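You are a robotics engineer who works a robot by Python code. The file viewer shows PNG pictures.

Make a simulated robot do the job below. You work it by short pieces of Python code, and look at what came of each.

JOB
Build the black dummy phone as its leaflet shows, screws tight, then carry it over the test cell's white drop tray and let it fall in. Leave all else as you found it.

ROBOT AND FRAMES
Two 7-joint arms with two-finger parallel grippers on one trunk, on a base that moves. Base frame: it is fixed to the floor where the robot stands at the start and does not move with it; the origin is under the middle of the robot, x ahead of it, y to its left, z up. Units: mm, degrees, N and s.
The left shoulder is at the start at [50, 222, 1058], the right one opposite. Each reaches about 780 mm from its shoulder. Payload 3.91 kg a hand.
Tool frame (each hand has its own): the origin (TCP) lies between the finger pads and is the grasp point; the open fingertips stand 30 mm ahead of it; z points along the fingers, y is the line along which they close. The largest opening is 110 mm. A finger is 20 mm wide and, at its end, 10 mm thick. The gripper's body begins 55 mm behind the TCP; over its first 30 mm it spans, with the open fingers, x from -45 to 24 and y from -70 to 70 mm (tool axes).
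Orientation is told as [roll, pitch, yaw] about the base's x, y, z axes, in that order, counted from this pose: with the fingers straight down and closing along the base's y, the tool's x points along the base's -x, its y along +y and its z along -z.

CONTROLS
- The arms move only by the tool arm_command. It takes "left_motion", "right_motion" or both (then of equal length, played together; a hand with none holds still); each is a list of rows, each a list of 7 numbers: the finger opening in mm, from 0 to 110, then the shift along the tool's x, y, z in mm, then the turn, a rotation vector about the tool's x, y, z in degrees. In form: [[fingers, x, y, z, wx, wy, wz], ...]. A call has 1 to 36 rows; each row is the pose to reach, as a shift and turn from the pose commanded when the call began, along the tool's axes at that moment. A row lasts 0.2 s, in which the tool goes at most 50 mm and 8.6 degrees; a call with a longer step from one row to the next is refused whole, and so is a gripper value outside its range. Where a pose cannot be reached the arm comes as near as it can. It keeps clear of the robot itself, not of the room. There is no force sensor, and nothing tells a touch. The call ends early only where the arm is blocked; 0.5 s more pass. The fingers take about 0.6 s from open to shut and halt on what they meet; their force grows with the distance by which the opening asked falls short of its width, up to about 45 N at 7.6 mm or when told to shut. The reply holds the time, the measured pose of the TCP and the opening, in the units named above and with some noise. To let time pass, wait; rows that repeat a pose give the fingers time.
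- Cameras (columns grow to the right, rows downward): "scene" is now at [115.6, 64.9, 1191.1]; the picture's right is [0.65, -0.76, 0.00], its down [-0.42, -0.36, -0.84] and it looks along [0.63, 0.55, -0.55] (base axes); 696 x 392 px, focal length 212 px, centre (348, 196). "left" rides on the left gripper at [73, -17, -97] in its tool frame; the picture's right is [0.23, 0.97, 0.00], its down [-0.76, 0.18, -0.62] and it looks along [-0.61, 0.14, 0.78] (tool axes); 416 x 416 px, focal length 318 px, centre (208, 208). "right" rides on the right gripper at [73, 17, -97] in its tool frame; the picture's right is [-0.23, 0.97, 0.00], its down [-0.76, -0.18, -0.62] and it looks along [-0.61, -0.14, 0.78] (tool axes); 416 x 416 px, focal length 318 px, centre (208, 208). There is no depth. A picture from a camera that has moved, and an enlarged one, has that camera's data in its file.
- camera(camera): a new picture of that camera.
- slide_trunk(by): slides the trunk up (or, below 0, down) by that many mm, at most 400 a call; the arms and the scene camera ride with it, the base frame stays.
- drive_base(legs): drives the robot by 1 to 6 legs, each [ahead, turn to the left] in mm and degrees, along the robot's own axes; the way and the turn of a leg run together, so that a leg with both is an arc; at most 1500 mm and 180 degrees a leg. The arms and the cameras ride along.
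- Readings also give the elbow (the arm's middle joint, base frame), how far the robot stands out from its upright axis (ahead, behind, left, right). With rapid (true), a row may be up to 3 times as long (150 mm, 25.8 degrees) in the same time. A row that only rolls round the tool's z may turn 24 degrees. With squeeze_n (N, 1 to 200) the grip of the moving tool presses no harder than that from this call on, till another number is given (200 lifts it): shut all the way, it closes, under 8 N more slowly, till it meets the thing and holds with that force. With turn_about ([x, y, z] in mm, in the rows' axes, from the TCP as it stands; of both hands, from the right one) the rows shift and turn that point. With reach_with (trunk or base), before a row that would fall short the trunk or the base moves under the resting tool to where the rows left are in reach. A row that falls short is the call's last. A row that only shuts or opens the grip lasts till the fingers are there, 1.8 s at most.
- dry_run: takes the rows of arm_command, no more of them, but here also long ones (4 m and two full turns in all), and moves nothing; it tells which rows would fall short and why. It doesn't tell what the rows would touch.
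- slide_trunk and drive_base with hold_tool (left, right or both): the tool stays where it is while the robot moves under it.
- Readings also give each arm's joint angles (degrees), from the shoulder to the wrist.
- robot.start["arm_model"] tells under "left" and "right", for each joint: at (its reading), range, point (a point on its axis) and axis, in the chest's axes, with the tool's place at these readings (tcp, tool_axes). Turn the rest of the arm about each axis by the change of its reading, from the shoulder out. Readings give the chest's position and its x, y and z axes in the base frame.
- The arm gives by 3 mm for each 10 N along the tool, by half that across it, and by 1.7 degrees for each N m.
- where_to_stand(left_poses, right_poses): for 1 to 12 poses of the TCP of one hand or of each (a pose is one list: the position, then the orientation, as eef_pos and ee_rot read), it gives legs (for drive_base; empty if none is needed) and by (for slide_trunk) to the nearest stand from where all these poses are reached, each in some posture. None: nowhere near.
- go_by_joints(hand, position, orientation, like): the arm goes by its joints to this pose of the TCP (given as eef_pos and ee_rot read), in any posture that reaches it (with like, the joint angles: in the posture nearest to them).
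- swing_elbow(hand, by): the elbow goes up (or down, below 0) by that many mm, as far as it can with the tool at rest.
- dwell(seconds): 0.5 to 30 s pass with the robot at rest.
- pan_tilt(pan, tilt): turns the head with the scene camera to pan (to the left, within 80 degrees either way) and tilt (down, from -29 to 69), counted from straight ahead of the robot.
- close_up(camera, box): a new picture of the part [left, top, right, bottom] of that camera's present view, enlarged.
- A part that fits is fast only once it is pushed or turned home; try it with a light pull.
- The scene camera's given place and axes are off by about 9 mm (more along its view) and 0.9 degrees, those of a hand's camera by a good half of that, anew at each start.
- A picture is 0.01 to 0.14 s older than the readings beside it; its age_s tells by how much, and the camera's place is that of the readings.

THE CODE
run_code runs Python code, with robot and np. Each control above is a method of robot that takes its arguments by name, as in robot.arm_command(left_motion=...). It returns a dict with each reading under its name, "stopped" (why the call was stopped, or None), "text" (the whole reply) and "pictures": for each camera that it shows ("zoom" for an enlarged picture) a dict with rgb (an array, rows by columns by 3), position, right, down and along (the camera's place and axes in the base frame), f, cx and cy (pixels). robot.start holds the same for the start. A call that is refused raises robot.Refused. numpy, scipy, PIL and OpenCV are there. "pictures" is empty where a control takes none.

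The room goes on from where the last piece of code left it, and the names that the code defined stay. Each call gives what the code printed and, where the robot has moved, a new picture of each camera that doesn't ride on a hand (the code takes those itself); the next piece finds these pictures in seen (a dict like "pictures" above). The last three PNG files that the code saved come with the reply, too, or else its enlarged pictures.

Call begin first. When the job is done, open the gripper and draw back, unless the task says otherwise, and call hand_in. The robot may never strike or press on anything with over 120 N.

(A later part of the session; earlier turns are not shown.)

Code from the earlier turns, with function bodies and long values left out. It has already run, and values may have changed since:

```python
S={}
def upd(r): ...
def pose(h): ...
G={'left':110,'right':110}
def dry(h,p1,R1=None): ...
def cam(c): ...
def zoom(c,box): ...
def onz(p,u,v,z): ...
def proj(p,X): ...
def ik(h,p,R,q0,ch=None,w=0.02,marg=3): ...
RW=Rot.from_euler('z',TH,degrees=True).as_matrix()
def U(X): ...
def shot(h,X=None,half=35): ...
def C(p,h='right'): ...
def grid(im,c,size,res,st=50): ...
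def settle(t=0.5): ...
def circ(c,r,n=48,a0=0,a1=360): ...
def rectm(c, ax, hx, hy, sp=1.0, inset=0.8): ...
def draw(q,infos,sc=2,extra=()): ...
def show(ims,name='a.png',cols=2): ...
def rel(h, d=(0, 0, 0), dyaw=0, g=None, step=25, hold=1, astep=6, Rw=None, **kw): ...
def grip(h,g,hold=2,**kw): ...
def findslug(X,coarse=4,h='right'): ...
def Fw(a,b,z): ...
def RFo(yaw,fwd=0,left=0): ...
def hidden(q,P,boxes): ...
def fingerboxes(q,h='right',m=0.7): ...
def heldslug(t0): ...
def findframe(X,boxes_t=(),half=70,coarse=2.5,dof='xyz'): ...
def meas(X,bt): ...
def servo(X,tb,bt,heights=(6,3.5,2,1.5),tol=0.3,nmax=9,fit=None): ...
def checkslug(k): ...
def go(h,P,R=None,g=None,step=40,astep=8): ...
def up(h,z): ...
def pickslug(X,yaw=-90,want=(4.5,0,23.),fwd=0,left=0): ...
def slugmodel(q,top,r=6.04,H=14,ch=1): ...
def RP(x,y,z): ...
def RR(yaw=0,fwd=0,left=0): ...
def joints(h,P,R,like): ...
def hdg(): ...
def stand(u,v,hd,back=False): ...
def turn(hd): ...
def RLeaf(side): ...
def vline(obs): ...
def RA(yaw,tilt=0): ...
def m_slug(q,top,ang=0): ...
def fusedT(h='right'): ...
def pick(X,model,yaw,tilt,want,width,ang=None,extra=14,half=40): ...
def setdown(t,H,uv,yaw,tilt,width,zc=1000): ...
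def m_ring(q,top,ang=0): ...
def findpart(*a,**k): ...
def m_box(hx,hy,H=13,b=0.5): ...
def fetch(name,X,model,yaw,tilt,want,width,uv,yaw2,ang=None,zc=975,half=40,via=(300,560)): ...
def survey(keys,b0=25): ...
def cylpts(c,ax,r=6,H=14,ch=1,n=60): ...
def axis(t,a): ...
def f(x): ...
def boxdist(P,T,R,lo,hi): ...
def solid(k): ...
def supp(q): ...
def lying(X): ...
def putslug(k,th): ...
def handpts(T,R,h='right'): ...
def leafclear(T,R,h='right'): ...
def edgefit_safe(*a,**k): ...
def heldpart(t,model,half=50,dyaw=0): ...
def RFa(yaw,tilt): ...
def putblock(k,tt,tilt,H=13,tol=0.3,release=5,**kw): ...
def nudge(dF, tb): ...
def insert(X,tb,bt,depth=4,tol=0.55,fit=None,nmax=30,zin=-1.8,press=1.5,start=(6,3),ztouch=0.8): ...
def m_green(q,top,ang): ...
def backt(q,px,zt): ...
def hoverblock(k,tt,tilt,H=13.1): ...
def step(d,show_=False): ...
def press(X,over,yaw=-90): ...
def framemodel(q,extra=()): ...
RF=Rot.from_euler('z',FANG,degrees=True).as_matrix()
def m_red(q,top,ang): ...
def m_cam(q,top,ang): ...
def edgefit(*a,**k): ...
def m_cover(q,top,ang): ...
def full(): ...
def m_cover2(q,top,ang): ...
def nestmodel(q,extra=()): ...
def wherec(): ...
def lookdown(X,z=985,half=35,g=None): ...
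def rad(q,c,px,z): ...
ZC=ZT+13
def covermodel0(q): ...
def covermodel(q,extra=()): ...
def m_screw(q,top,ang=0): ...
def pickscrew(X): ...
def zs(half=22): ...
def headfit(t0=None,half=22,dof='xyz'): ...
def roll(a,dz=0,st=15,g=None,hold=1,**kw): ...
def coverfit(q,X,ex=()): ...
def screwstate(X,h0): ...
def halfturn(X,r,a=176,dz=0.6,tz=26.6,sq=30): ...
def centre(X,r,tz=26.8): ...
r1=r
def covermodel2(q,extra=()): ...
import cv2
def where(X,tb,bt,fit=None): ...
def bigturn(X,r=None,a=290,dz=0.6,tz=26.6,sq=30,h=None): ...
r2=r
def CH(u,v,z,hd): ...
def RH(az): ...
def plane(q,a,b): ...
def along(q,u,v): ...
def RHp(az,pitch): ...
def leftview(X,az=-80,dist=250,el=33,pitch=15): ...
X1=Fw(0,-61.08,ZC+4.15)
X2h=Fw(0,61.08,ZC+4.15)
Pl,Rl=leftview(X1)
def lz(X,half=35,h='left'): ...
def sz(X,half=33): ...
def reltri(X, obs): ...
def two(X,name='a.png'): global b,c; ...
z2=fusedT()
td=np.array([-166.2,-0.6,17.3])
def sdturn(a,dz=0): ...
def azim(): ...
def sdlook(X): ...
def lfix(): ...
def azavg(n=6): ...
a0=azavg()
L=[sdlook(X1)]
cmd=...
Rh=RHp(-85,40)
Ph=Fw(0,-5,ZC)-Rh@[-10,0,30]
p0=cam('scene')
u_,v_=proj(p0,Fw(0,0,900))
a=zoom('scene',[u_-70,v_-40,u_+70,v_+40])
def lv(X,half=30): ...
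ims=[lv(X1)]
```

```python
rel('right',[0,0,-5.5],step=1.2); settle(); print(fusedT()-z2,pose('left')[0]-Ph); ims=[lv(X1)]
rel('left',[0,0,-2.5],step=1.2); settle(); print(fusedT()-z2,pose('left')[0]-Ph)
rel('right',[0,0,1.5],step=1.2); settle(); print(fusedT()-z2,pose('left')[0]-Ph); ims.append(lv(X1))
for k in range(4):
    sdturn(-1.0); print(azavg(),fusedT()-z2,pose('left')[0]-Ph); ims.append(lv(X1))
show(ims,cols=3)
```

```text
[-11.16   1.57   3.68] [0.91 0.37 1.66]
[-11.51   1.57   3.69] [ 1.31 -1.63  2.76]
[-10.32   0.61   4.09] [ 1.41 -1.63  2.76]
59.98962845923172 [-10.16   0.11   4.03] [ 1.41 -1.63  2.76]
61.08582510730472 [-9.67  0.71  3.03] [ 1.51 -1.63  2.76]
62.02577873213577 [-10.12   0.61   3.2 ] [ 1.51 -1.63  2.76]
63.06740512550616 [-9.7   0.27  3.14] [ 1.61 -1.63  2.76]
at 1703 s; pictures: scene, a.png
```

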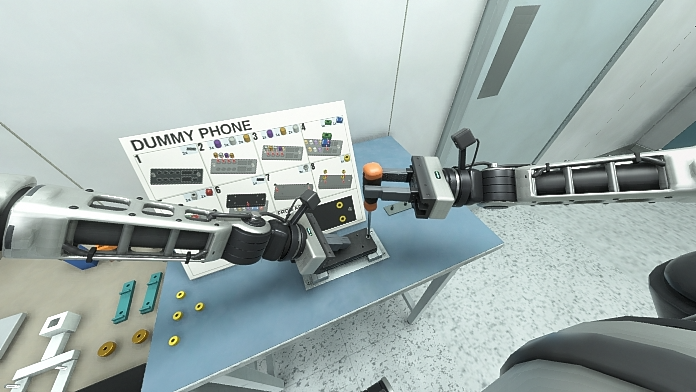

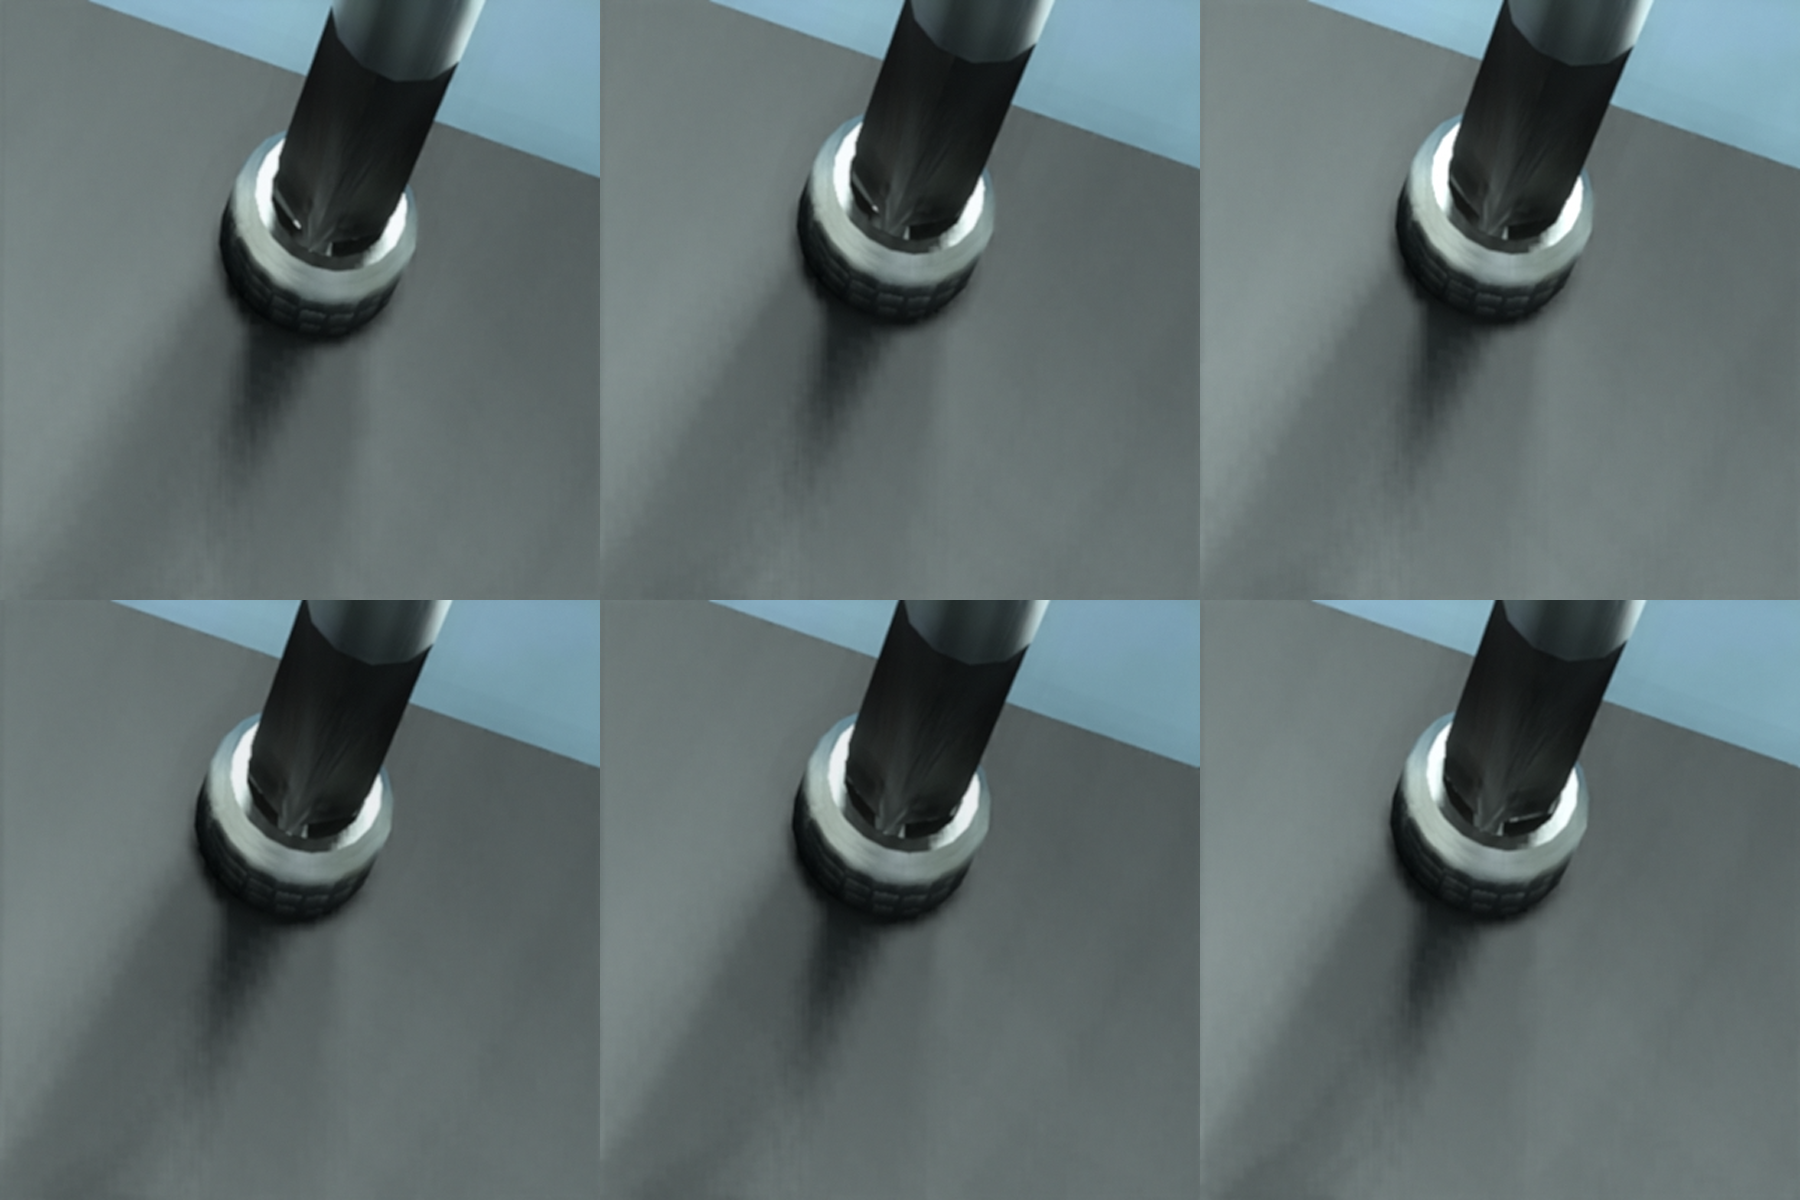

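```python
i1=two(X1); a=zoom('left',[150,10,310,170])
show([cv2.resize(i1[1],(600,600)),cv2.resize(a['rgb'],(832,832),interpolation=cv2.INTER_CUBIC)])
```

```text
at 1703 s; pictures: a.png
```

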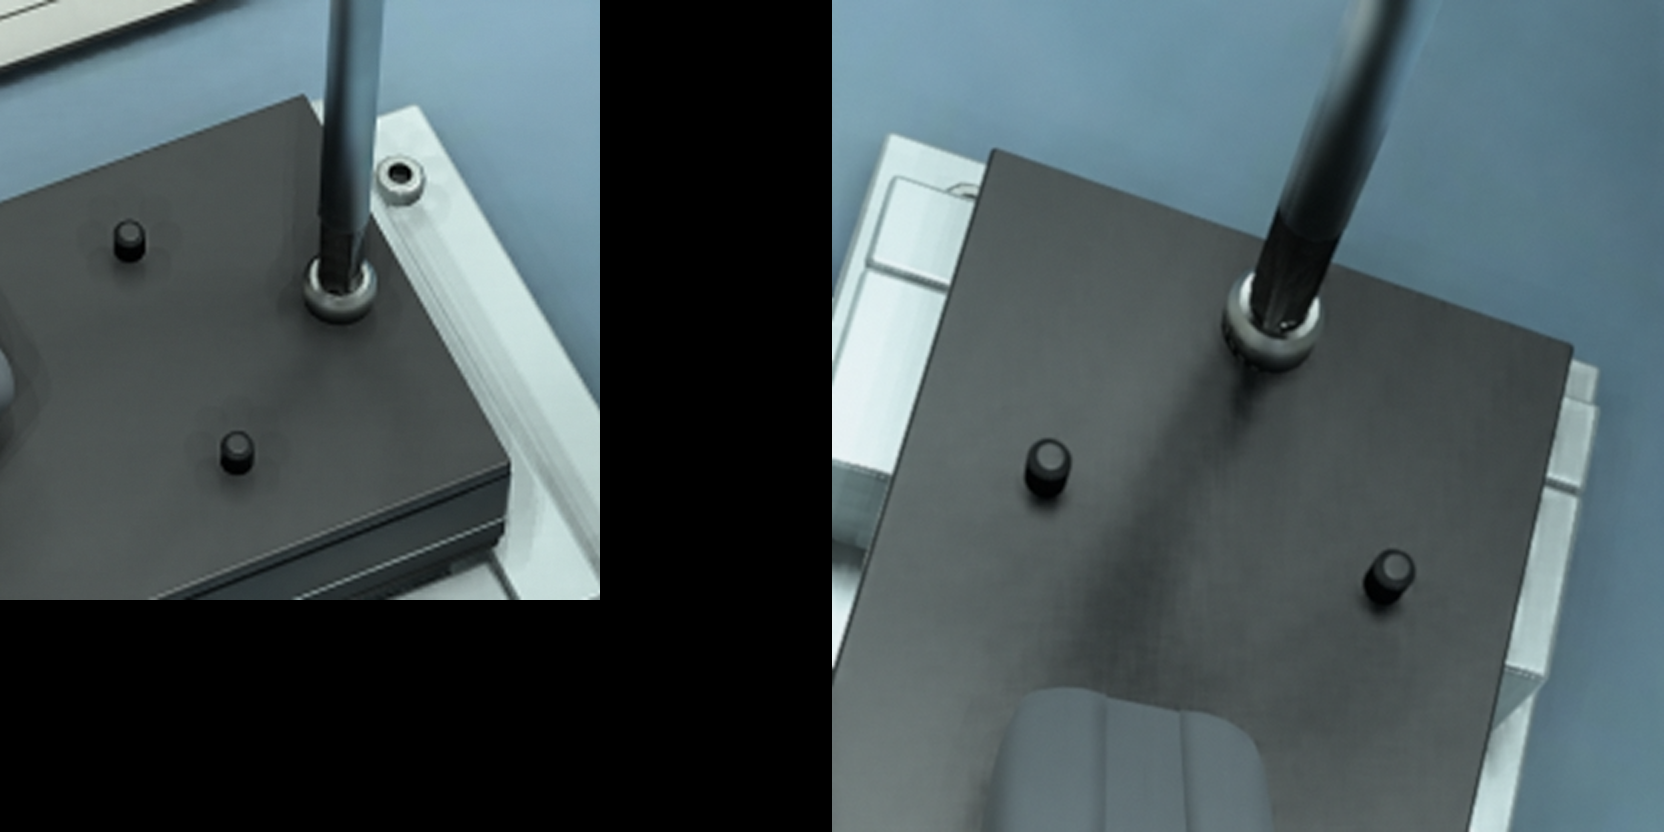

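```python
def both(dl,dr,n=2):
    Rl_=pose('left')[1]; Rr_=pose('right')[1]; a=Rl_.T@np.array(dl,float); b_=Rr_.T@np.array(dr,float)
    L=[[float(G['left']),*(a*k/n).tolist(),0,0,0] for k in range(1,n+1)]; Rr=[[float(G['right']),*(b_*k/n).tolist(),0,0,0] for k in range(1,n+1)]
    upd(robot.arm_command(left_motion=L+[L[-1]],right_motion=Rr+[Rr[-1]])); settle()
ims=[]
for k in range(3):
    d=RF@[0,1.6,0]; both(d,d if k<2 else 0*d); dl=pose('left')[0]-Ph; print(fusedT()-z2,dl); ims.append(cv2.resize(two(X1)[1],(600,600)))
    if dl[2]<1.0: break
show(ims,cols=3)
```

```text
[-9.79  0.3   3.21] [0.01 2.47 2.36]
[-10.28   1.78   2.48] [-0.39  3.57  1.36]
[-10.13   1.78   2.49] [-0.39  4.07  1.36]
at 1707 s; pictures: scene, a.png
```

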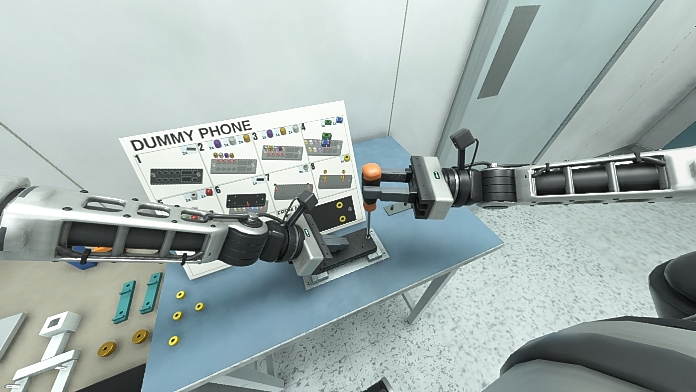

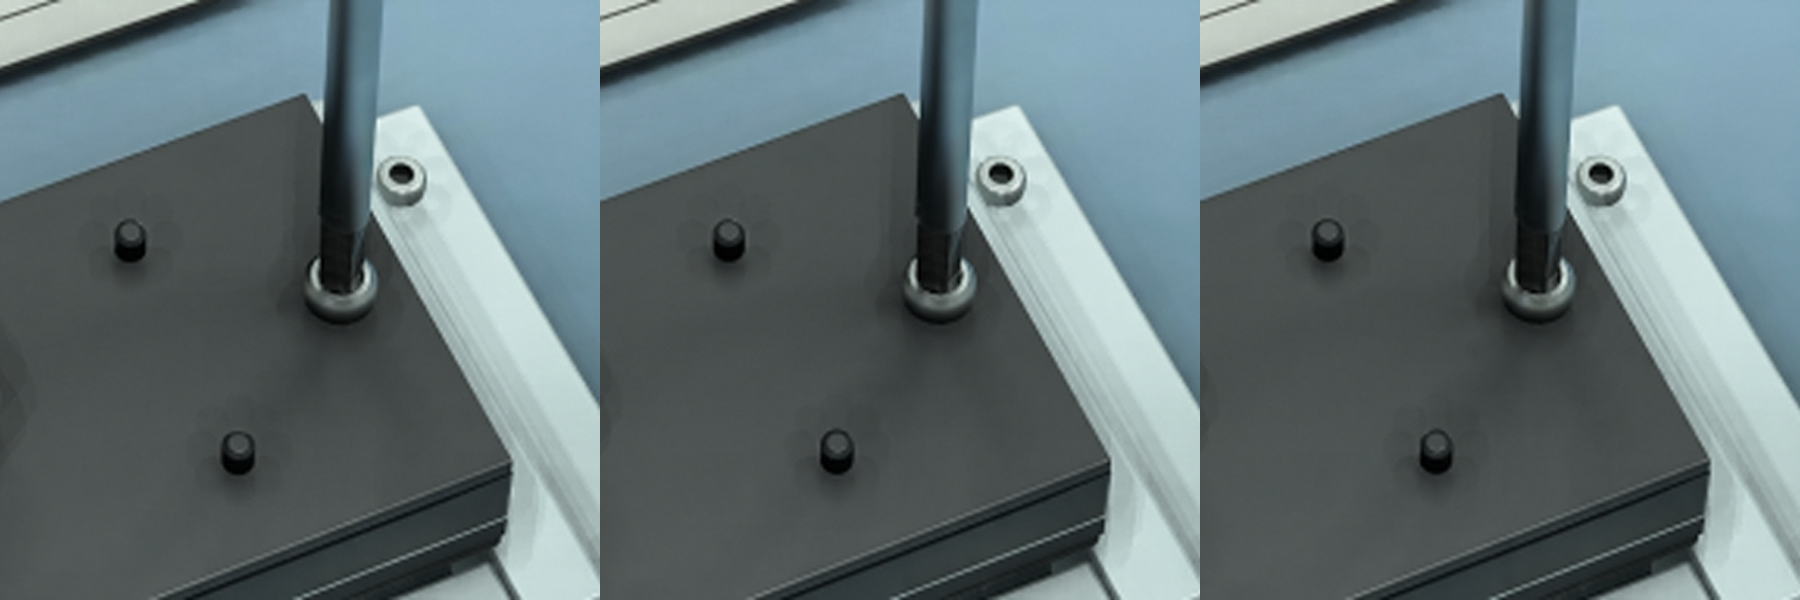

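```python
ims=[]
rel('right',RF@[0,-1.5,0],step=2); rel('left',[0,0,12],step=3); settle(); print(fusedT()-z2,pose('left')[0]-Ph); ims.append(cv2.resize(two(X1)[1],(600,600)))
rel('right',[0,0,2.5],step=1.3); settle(); print(fusedT()-z2); ims.append(cv2.resize(two(X1)[1],(600,600))); ims.append(lv(X1,40))
show(ims,cols=3)
```

```text
[-10.33   1.65   3.29] [-1.59  5.37  7.56]
[-9.38  1.65  5.19]
at 1712 s; pictures: scene, a.png
```

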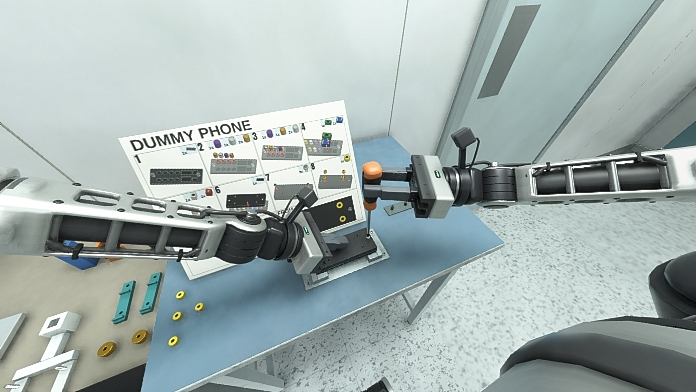

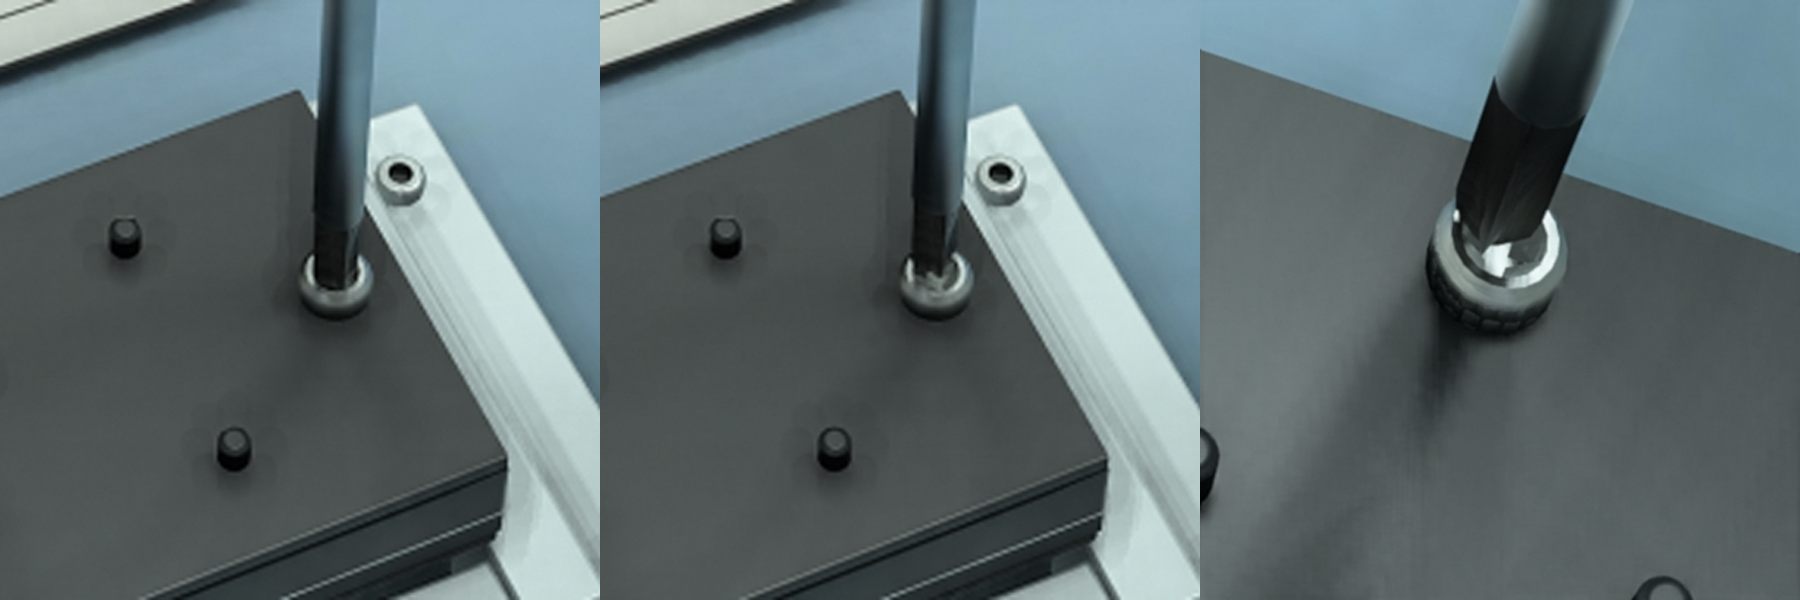

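```python
rel('right',[0,0,-2.0],step=1); settle(); print(fusedT()-z2); ims=[cv2.resize(two(X1)[1],(600,600))]
for k in range(2):
    rel('right',RF@[0,1.3,0],step=0.7); settle(); print(fusedT()-z2); ims.append(cv2.resize(two(X1)[1],(600,600)))
show(ims,cols=3)
```

```text
[-9.55  1.23  3.41]
[-9.95  2.07  4.18]
[-10.27   3.03   4.31]
at 1716 s; pictures: scene, a.png
```

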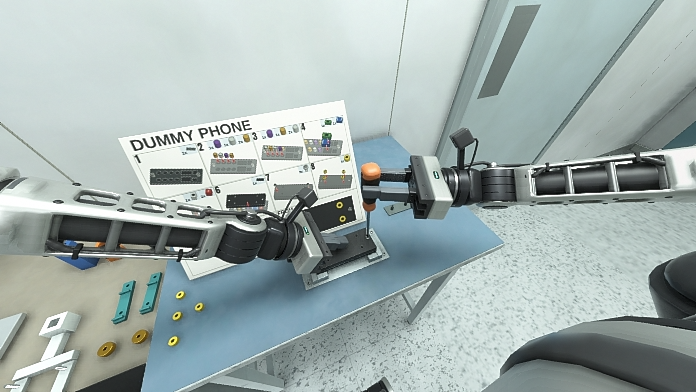

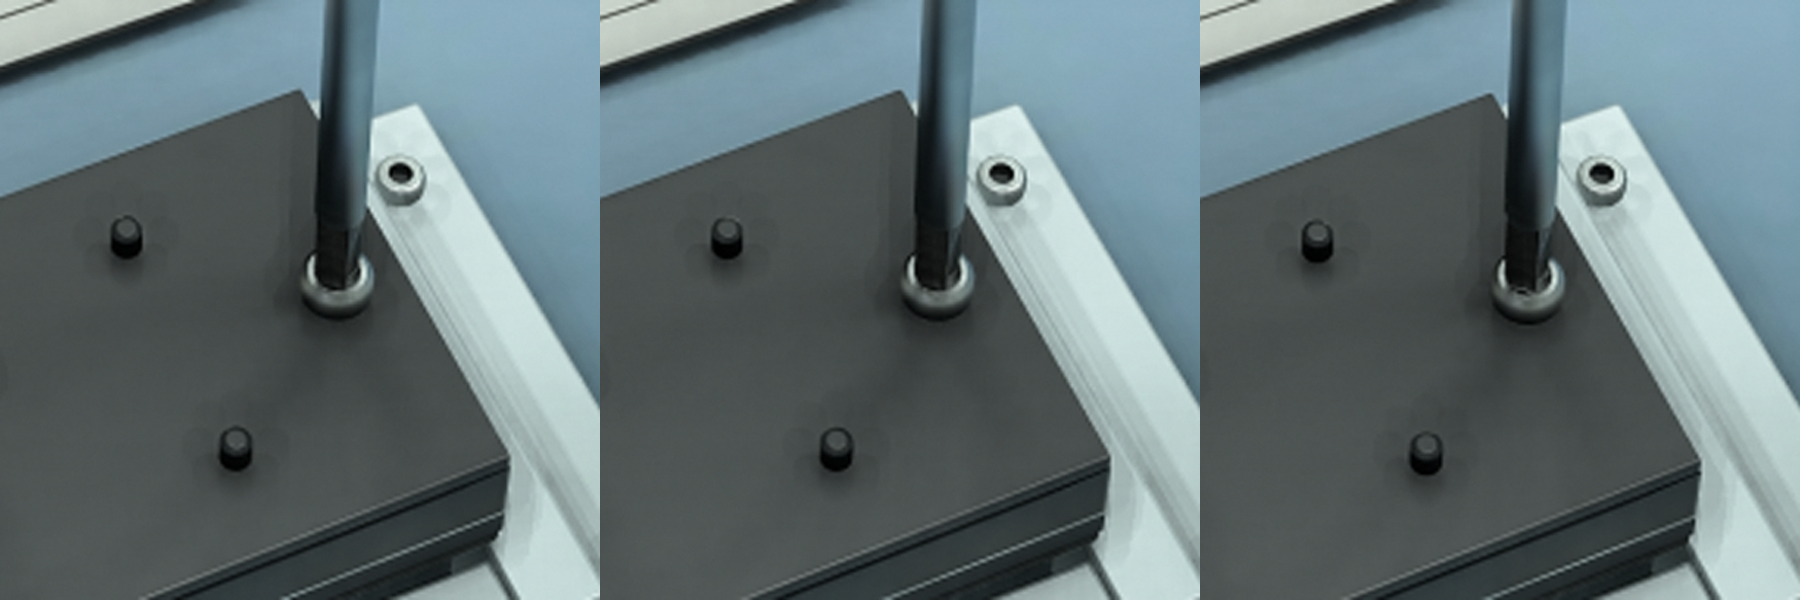

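```python
ims=[]
rel('right',RF@[-0.4,1.3,-0.5],step=0.7); settle(); print(fusedT()-z2); ims.append(cv2.resize(two(X1)[1],(600,600)))
a=zoom('left',[140,20,310,190]); ims.append(cv2.resize(a['rgb'],(832,832),interpolation=cv2.INTER_CUBIC))
show(ims,cols=2)
```

```text
[-10.9    5.67   4.04]
at 1717 s; pictures: scene, a.png
```

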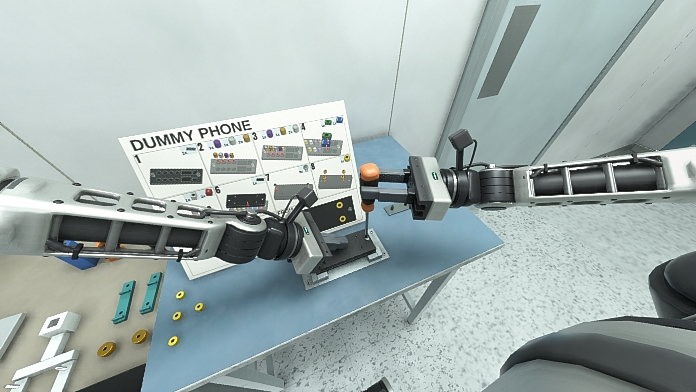

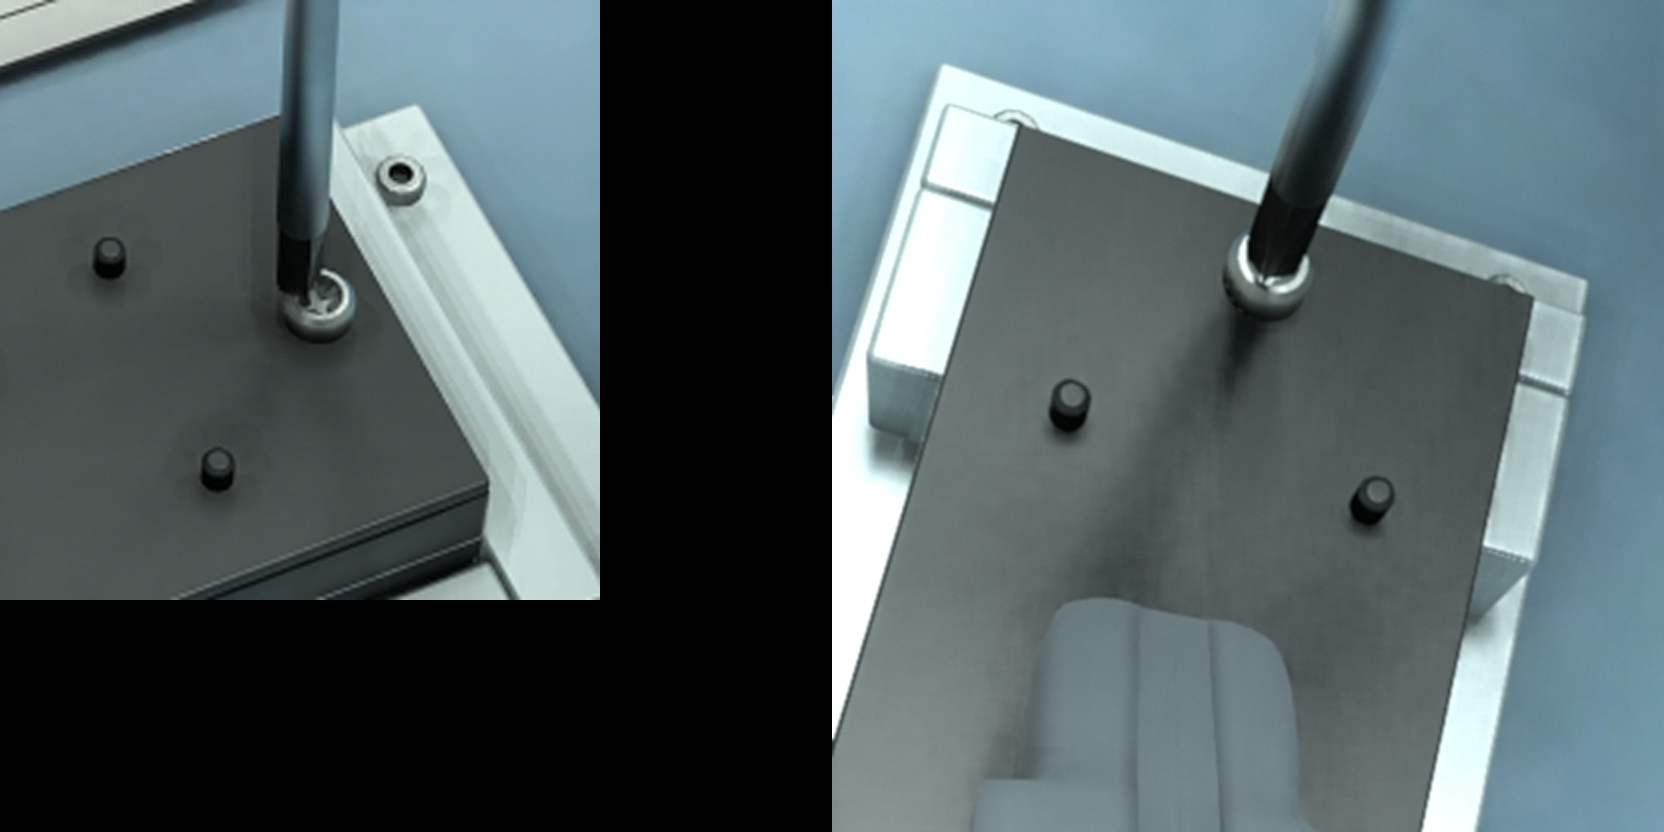

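```python
rel('right',[0,0,30],step=10); settle(); ims=[lv(X1,30)]
Pl2,Rl2=leftview(X2h,az=-85,dist=240,el=38,pitch=20); print(U(Pl2))
rel('left',RF@[0,20,30],step=15); go('left',Pl2+[0,0,25],Rl2,g=50,step=25,astep=5); go('left',Pl2,Rl2,step=15); print(S['left_joint angles'],U(S['left_elbow']))
go('right',X1+[0,0,35]-RH(105)@td,RH(105),astep=5,step=25)
go('right',X2h+[0,0,20]-RH(110)@td,RH(110),astep=5,step=25); print(S['right_joint angles'],U(S['right_elbow']))
b=lz(X2h+[0,0,10],36); c=sz(X2h+[0,0,10],22)
show([cv2.resize(b['rgb'],None,fx=2,fy=2,interpolation=cv2.INTER_CUBIC),cv2.resize(c['rgb'],None,fx=2,fy=2,interpolation=cv2.INTER_CUBIC)]); show(ims,'b.png')
```

```text
[ 86.1  575.17 946.54]
[77.5, 54.3, -117.7, 116.2, 4.4, 17.4, -127.1] [ -36.07  979.25 1158.1 ]
[55.9, 54.6, -68.1, 101.7, -18.7, 64.5, -92.9] [ -28.66   68.52 1111.9 ]
at 1728 s; pictures: scene, a.png, b.png
```

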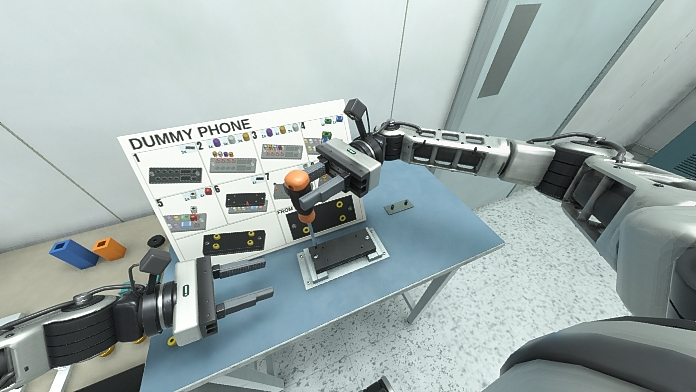

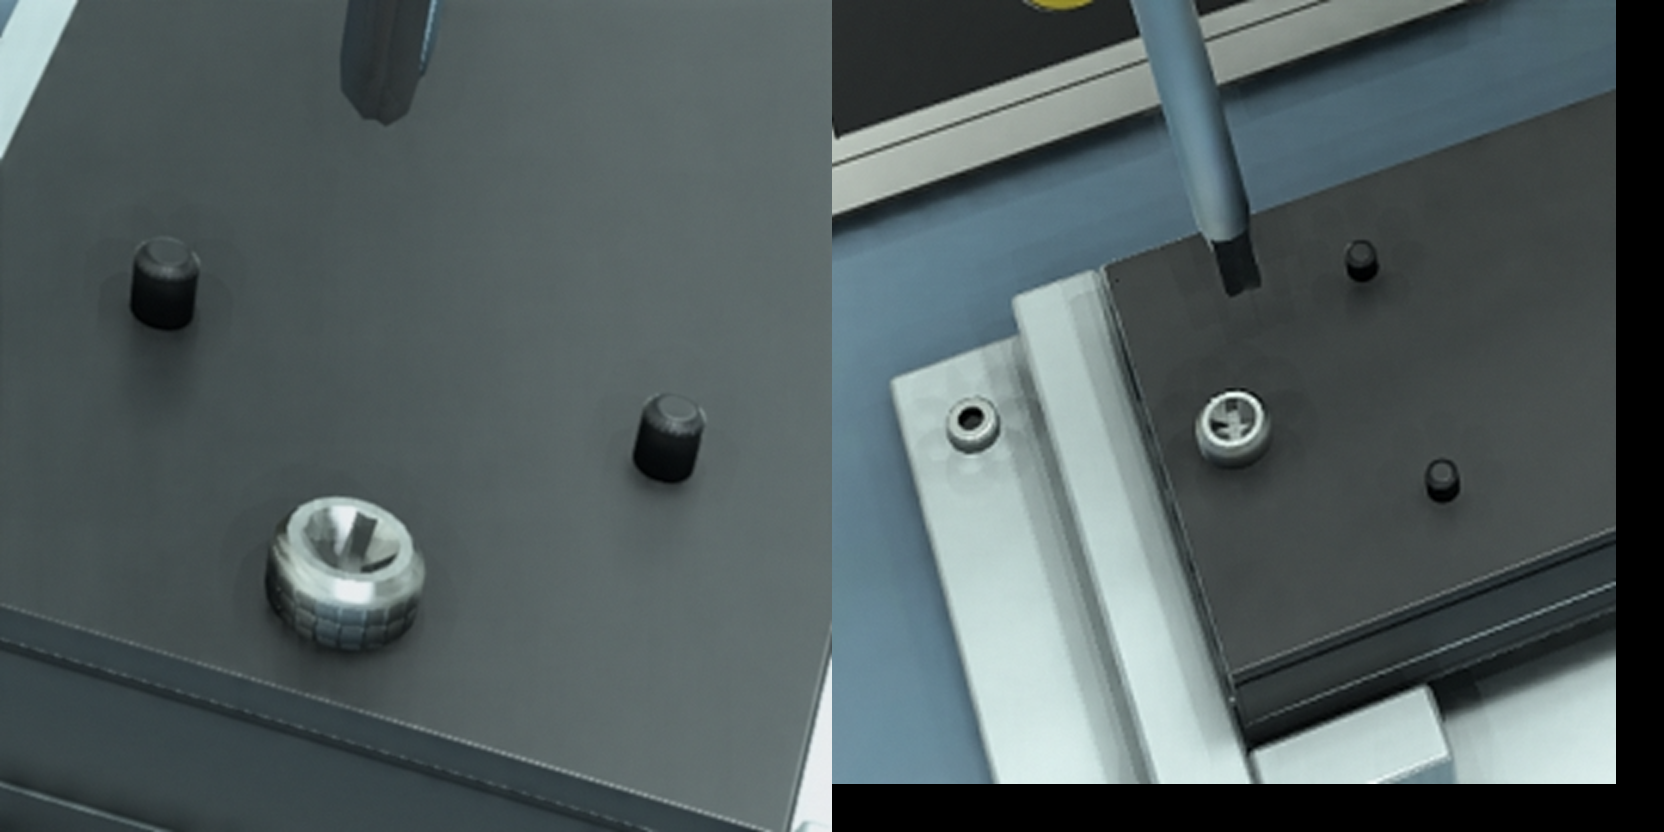

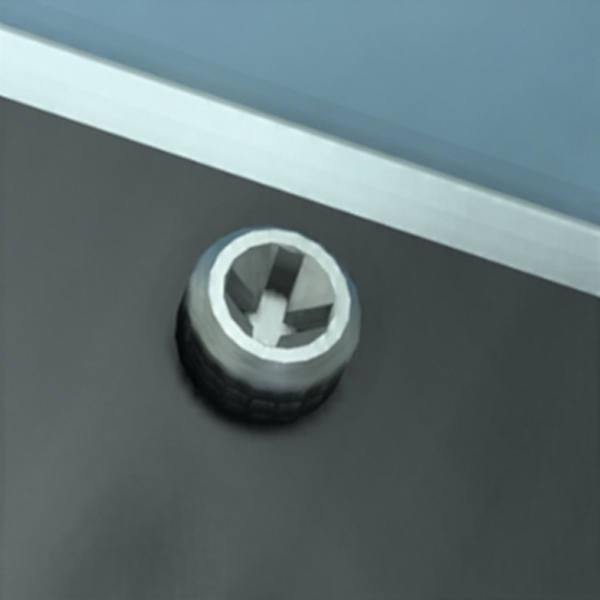

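```python
def crossview(q,top,size=10):
    n=400; g=(np.arange(n)-n/2+0.5)*size/n
    A,B=np.meshgrid(-g,-g,indexing='ij'); P=top+A[...,None]*RW[:,0]+B[...,None]*RW[:,1]
    px=proj(q,P.reshape(-1,3)).reshape(n,n,2).astype(np.float32)-0.5
    im=cv2.remap(q['rgb'],px[...,0],px[...,1],cv2.INTER_CUBIC).copy()
    for a_ in range(0,360,10):
        r0=135 if a_%30 else 122
        cv2.line(im,(int(200-r0*np.sin(np.radians(a_))),int(200-r0*np.cos(np.radians(a_)))),(int(200-145*np.sin(np.radians(a_))),int(200-145*np.cos(np.radians(a_)))),(255,0,0) if a_%90 else (0,255,0),1)
    return im
ims=[crossview(r_['q2'],r_['q2']['T']+r_['q2']['R']@r_['t']) for r_ in (r1,r2)]
ims.append(crossview(b,onz(b,351/2,534/2,X2h[2])))
show(ims,cols=3)
Y,e=reltri(X2h,[(b,(351/2,534/2),(379/2,118/2)),(c,((1234-832)/2,417/2),((1244-832)/2,291/2))]); print((Y-X2h)@RF,e)
q=C(shot('right')); print('tip in tool',q['R'].T@(Y-q['T']))
```

```text
[ 2.68 -4.59 23.18] [0.55, 0.55]
tip in tool [-166.43   -0.14   10.68]
at 1728 s; pictures: a.png
```

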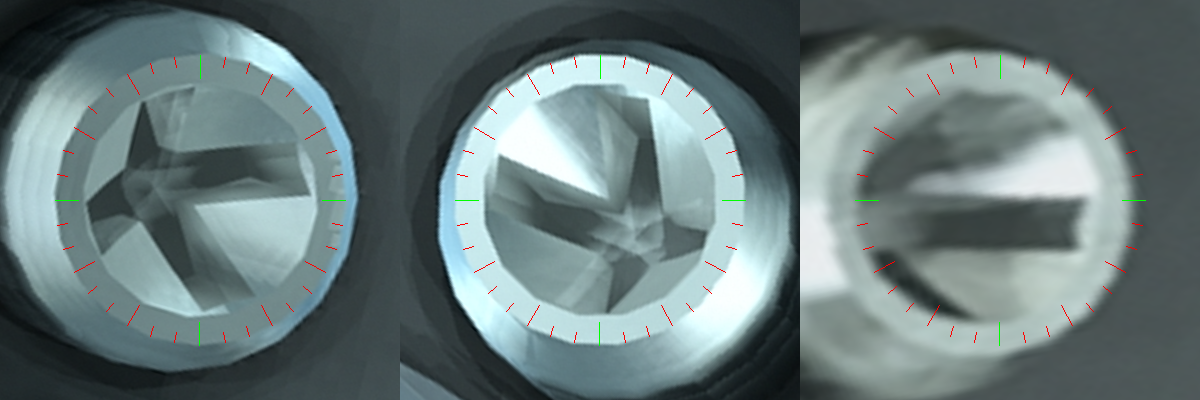

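```python
rel('right',[0,0,15],step=15); rel('left',[0,0,15],step=15)
r=upd(robot.drive_base(legs=[[-170,0]],hold_tool='both')); settle(); print(r.get('stopped'),U(S['chest position']),hdg(),S['right_joint angles'],S['left_joint angles'])
td=np.array([-166.4,-0.3,10.7])
dry('right',X2h+[0,0,20]-RH(60)@td,RH(60))
for az in (60,40,20):
    q_,e_=ik('right',X2h-RH(az)@td,RH(az),np.array(S['right_joint angles'])); print(az,np.round(q_),round(e_,1))
```

```text
None [-420.74  512.25 1207.4 ] 1.7321634687115193 [72.1, 24.6, -69.4, 42.7, -20.5, 92.6, -93.5] [83.7, 34.8, -116.6, 76.1, 6.6, 41.6, -114.3]
every row is in reach
60 [ 50.  50. -63. 101. -21.  13. -95.] 0.0
40 [ 45.  48. -63. 113. -22. -19. -98.] 0.0
20 [  36.   36.  -57.  118.  -26.  -47. -109.] 0.0
at 1734 s; pictures: scene
```

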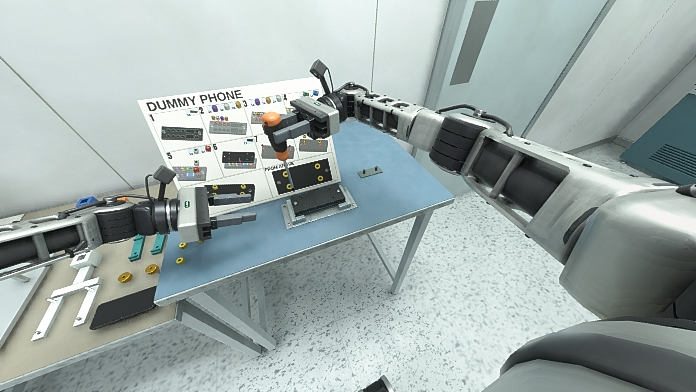

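```python
go('right',X2h+[0,0,15]-RH(61)@td,RH(61),astep=4,step=20); go('left',Pl2,Rl2,step=15); print(S['right_joint angles'],azavg())
upd(robot.pan_tilt(pan=-10,tilt=35))
b=lz(X2h+[0,0,10],36); c=sz(X2h+[0,0,10],18); b2=shot('left'); c2=sz(X2h+[0,0,55],33)
show([cv2.resize(b['rgb'],None,fx=2,fy=2,interpolation=cv2.INTER_CUBIC),cv2.resize(c['rgb'],None,fx=2,fy=2,interpolation=cv2.INTER_CUBIC)])
def vline(p,X,px,sc=2):
    im=cv2.resize(p['rgb'],None,fx=sc,fy=sc,interpolation=cv2.INTER_CUBIC).copy()
    for h_ in range(0,110,5):
        a=proj(p,X+[0,0,h_])+px; cv2.circle(im,(int(a[0]*sc),int(a[1]*sc)),2,(255,0,0),-1)
    return im
show([vline(b2,X2h,0),vline(c2,X2h,0)],'b.png')
```

```text
[52.6, 50.3, -64.3, 101.3, -23.9, 13.7, -89.3] 61.108231386557755
at 1740 s; pictures: scene, a.png, b.png
```

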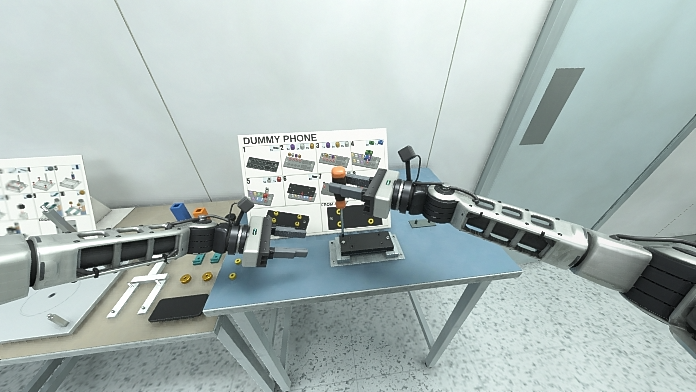

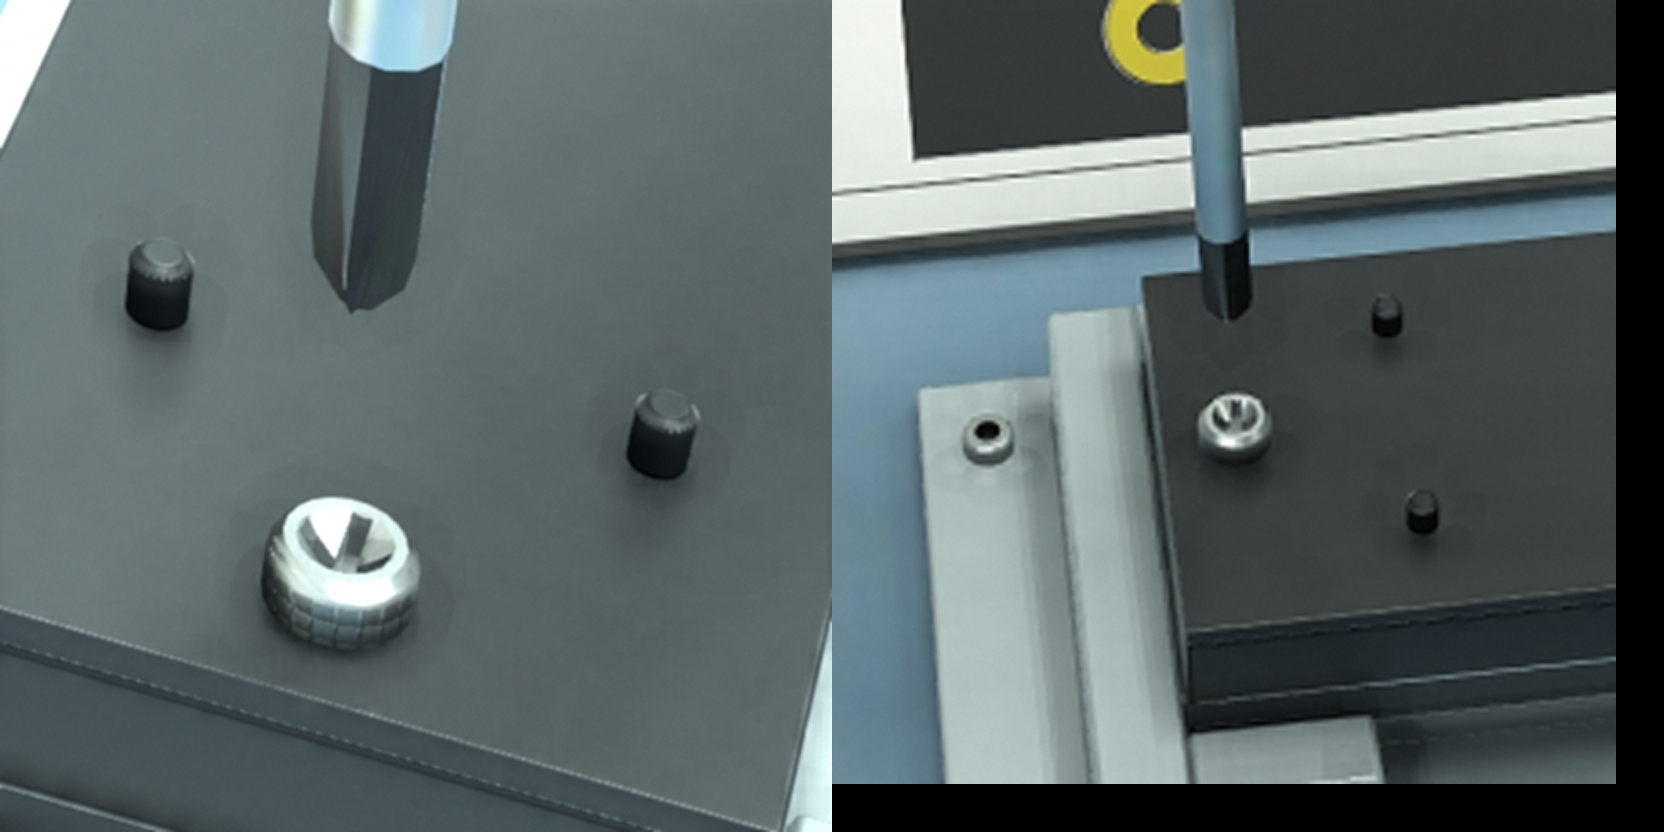

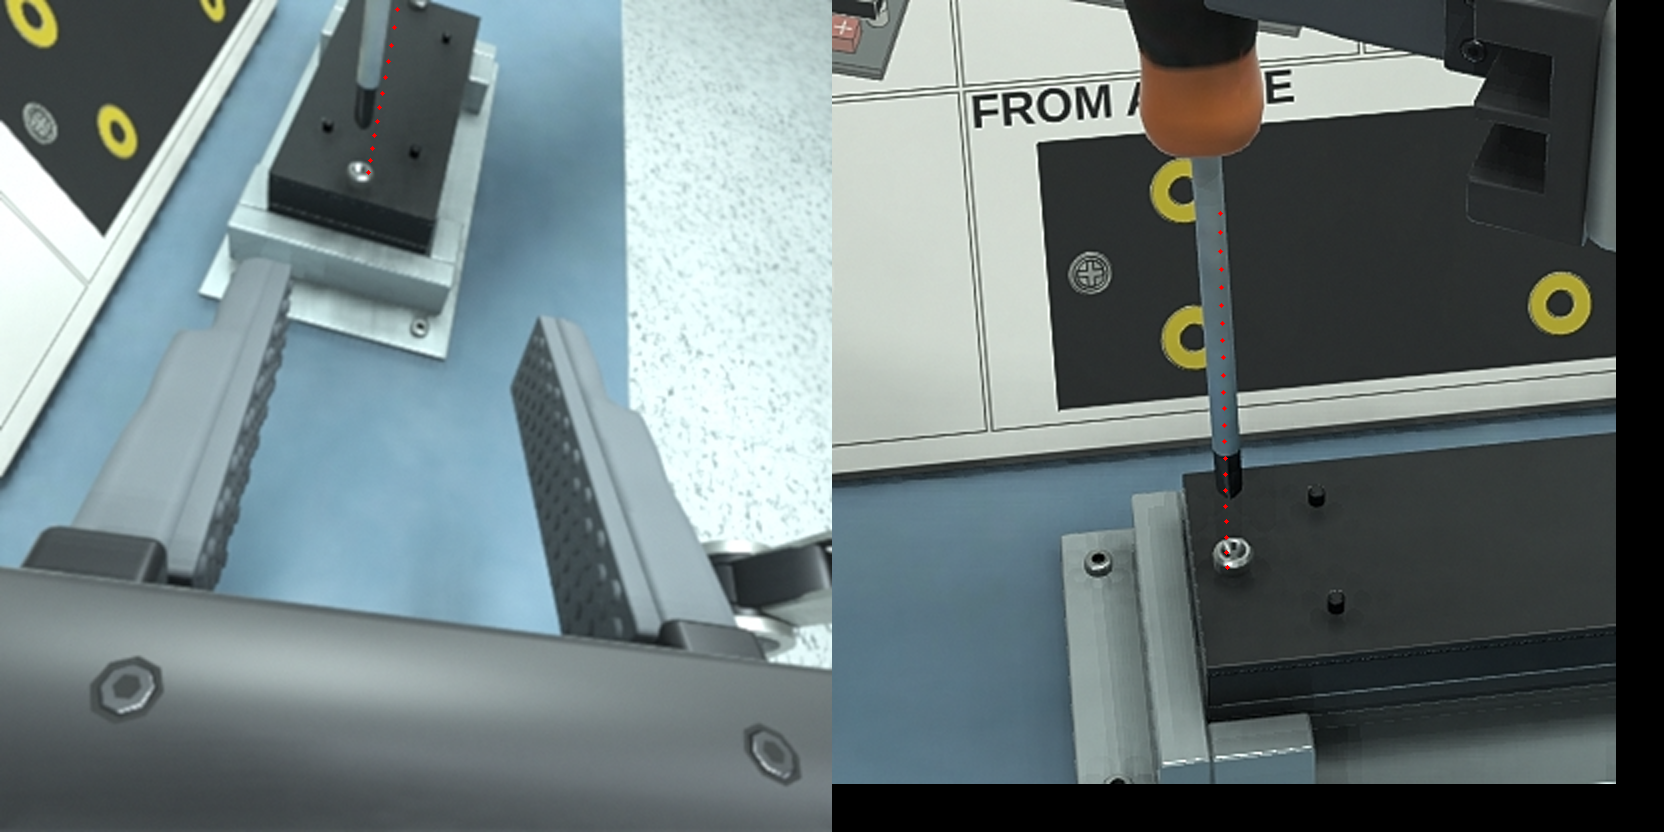

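```python
n1,_=plane(b,(358/2,305/2),(393/2,5/2)); n1b,_=plane(b2,(364/2,125/2),(377/2,2/2)); n2,_=plane(c2,((1228-832)/2,490/2),((1208-832)/2,160/2))
sd=np.cross(n1+n1b*np.sign(n1@n1b),n2); sd/=np.linalg.norm(sd); sd*=np.sign(sd[2]); print(RW.T@sd,np.degrees(np.arccos(sd[2])))
Y,e=reltri(X2h,[(b,(346/2,535/2),(358/2,305/2)),(c,((1235-832)/2,414/2),((1229-832)/2,320/2))]); print((Y-X2h)@RF,e)
q=C(shot('right')); td=q['R'].T@(Y-q['T']); sdt=q['R'].T@sd; print('tip',td,'axis in tool',sdt,'at grip',td+sdt*166)
def rotabout(w,d=(0,0,0),st=2.0):
    R=pose('right')[1]; wt=R.T@np.array(w,float); dt=R.T@np.array(d,float); n=int(max(1,np.ceil(np.linalg.norm(wt)/st),np.ceil(np.linalg.norm(dt)/3)))
    rows=[[0.,*(dt*k/n).tolist(),*(wt*k/n).tolist()] for k in range(1,n+1)]
    r=upd(robot.arm_command(right_motion=rows+[rows[-1]],turn_about=td.tolist())); settle()
    if r.get('stopped'): print('STOP',r['stopped'])
w=np.degrees(np.cross(sd,[0,0,1.])); rotabout(w,X2h+[0,0,5]-Y)
show(two(X2h))
```

```text
[0.04 0.03 1.  ] 2.7424840036502536
[ 1.51  0.32 15.39] [0.19, 0.19]
tip [-166.74    0.     11.91] axis in tool [1.   0.02 0.04] at grip [-0.92  3.32 18.78]
at 1742 s; pictures: scene, a.png
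```

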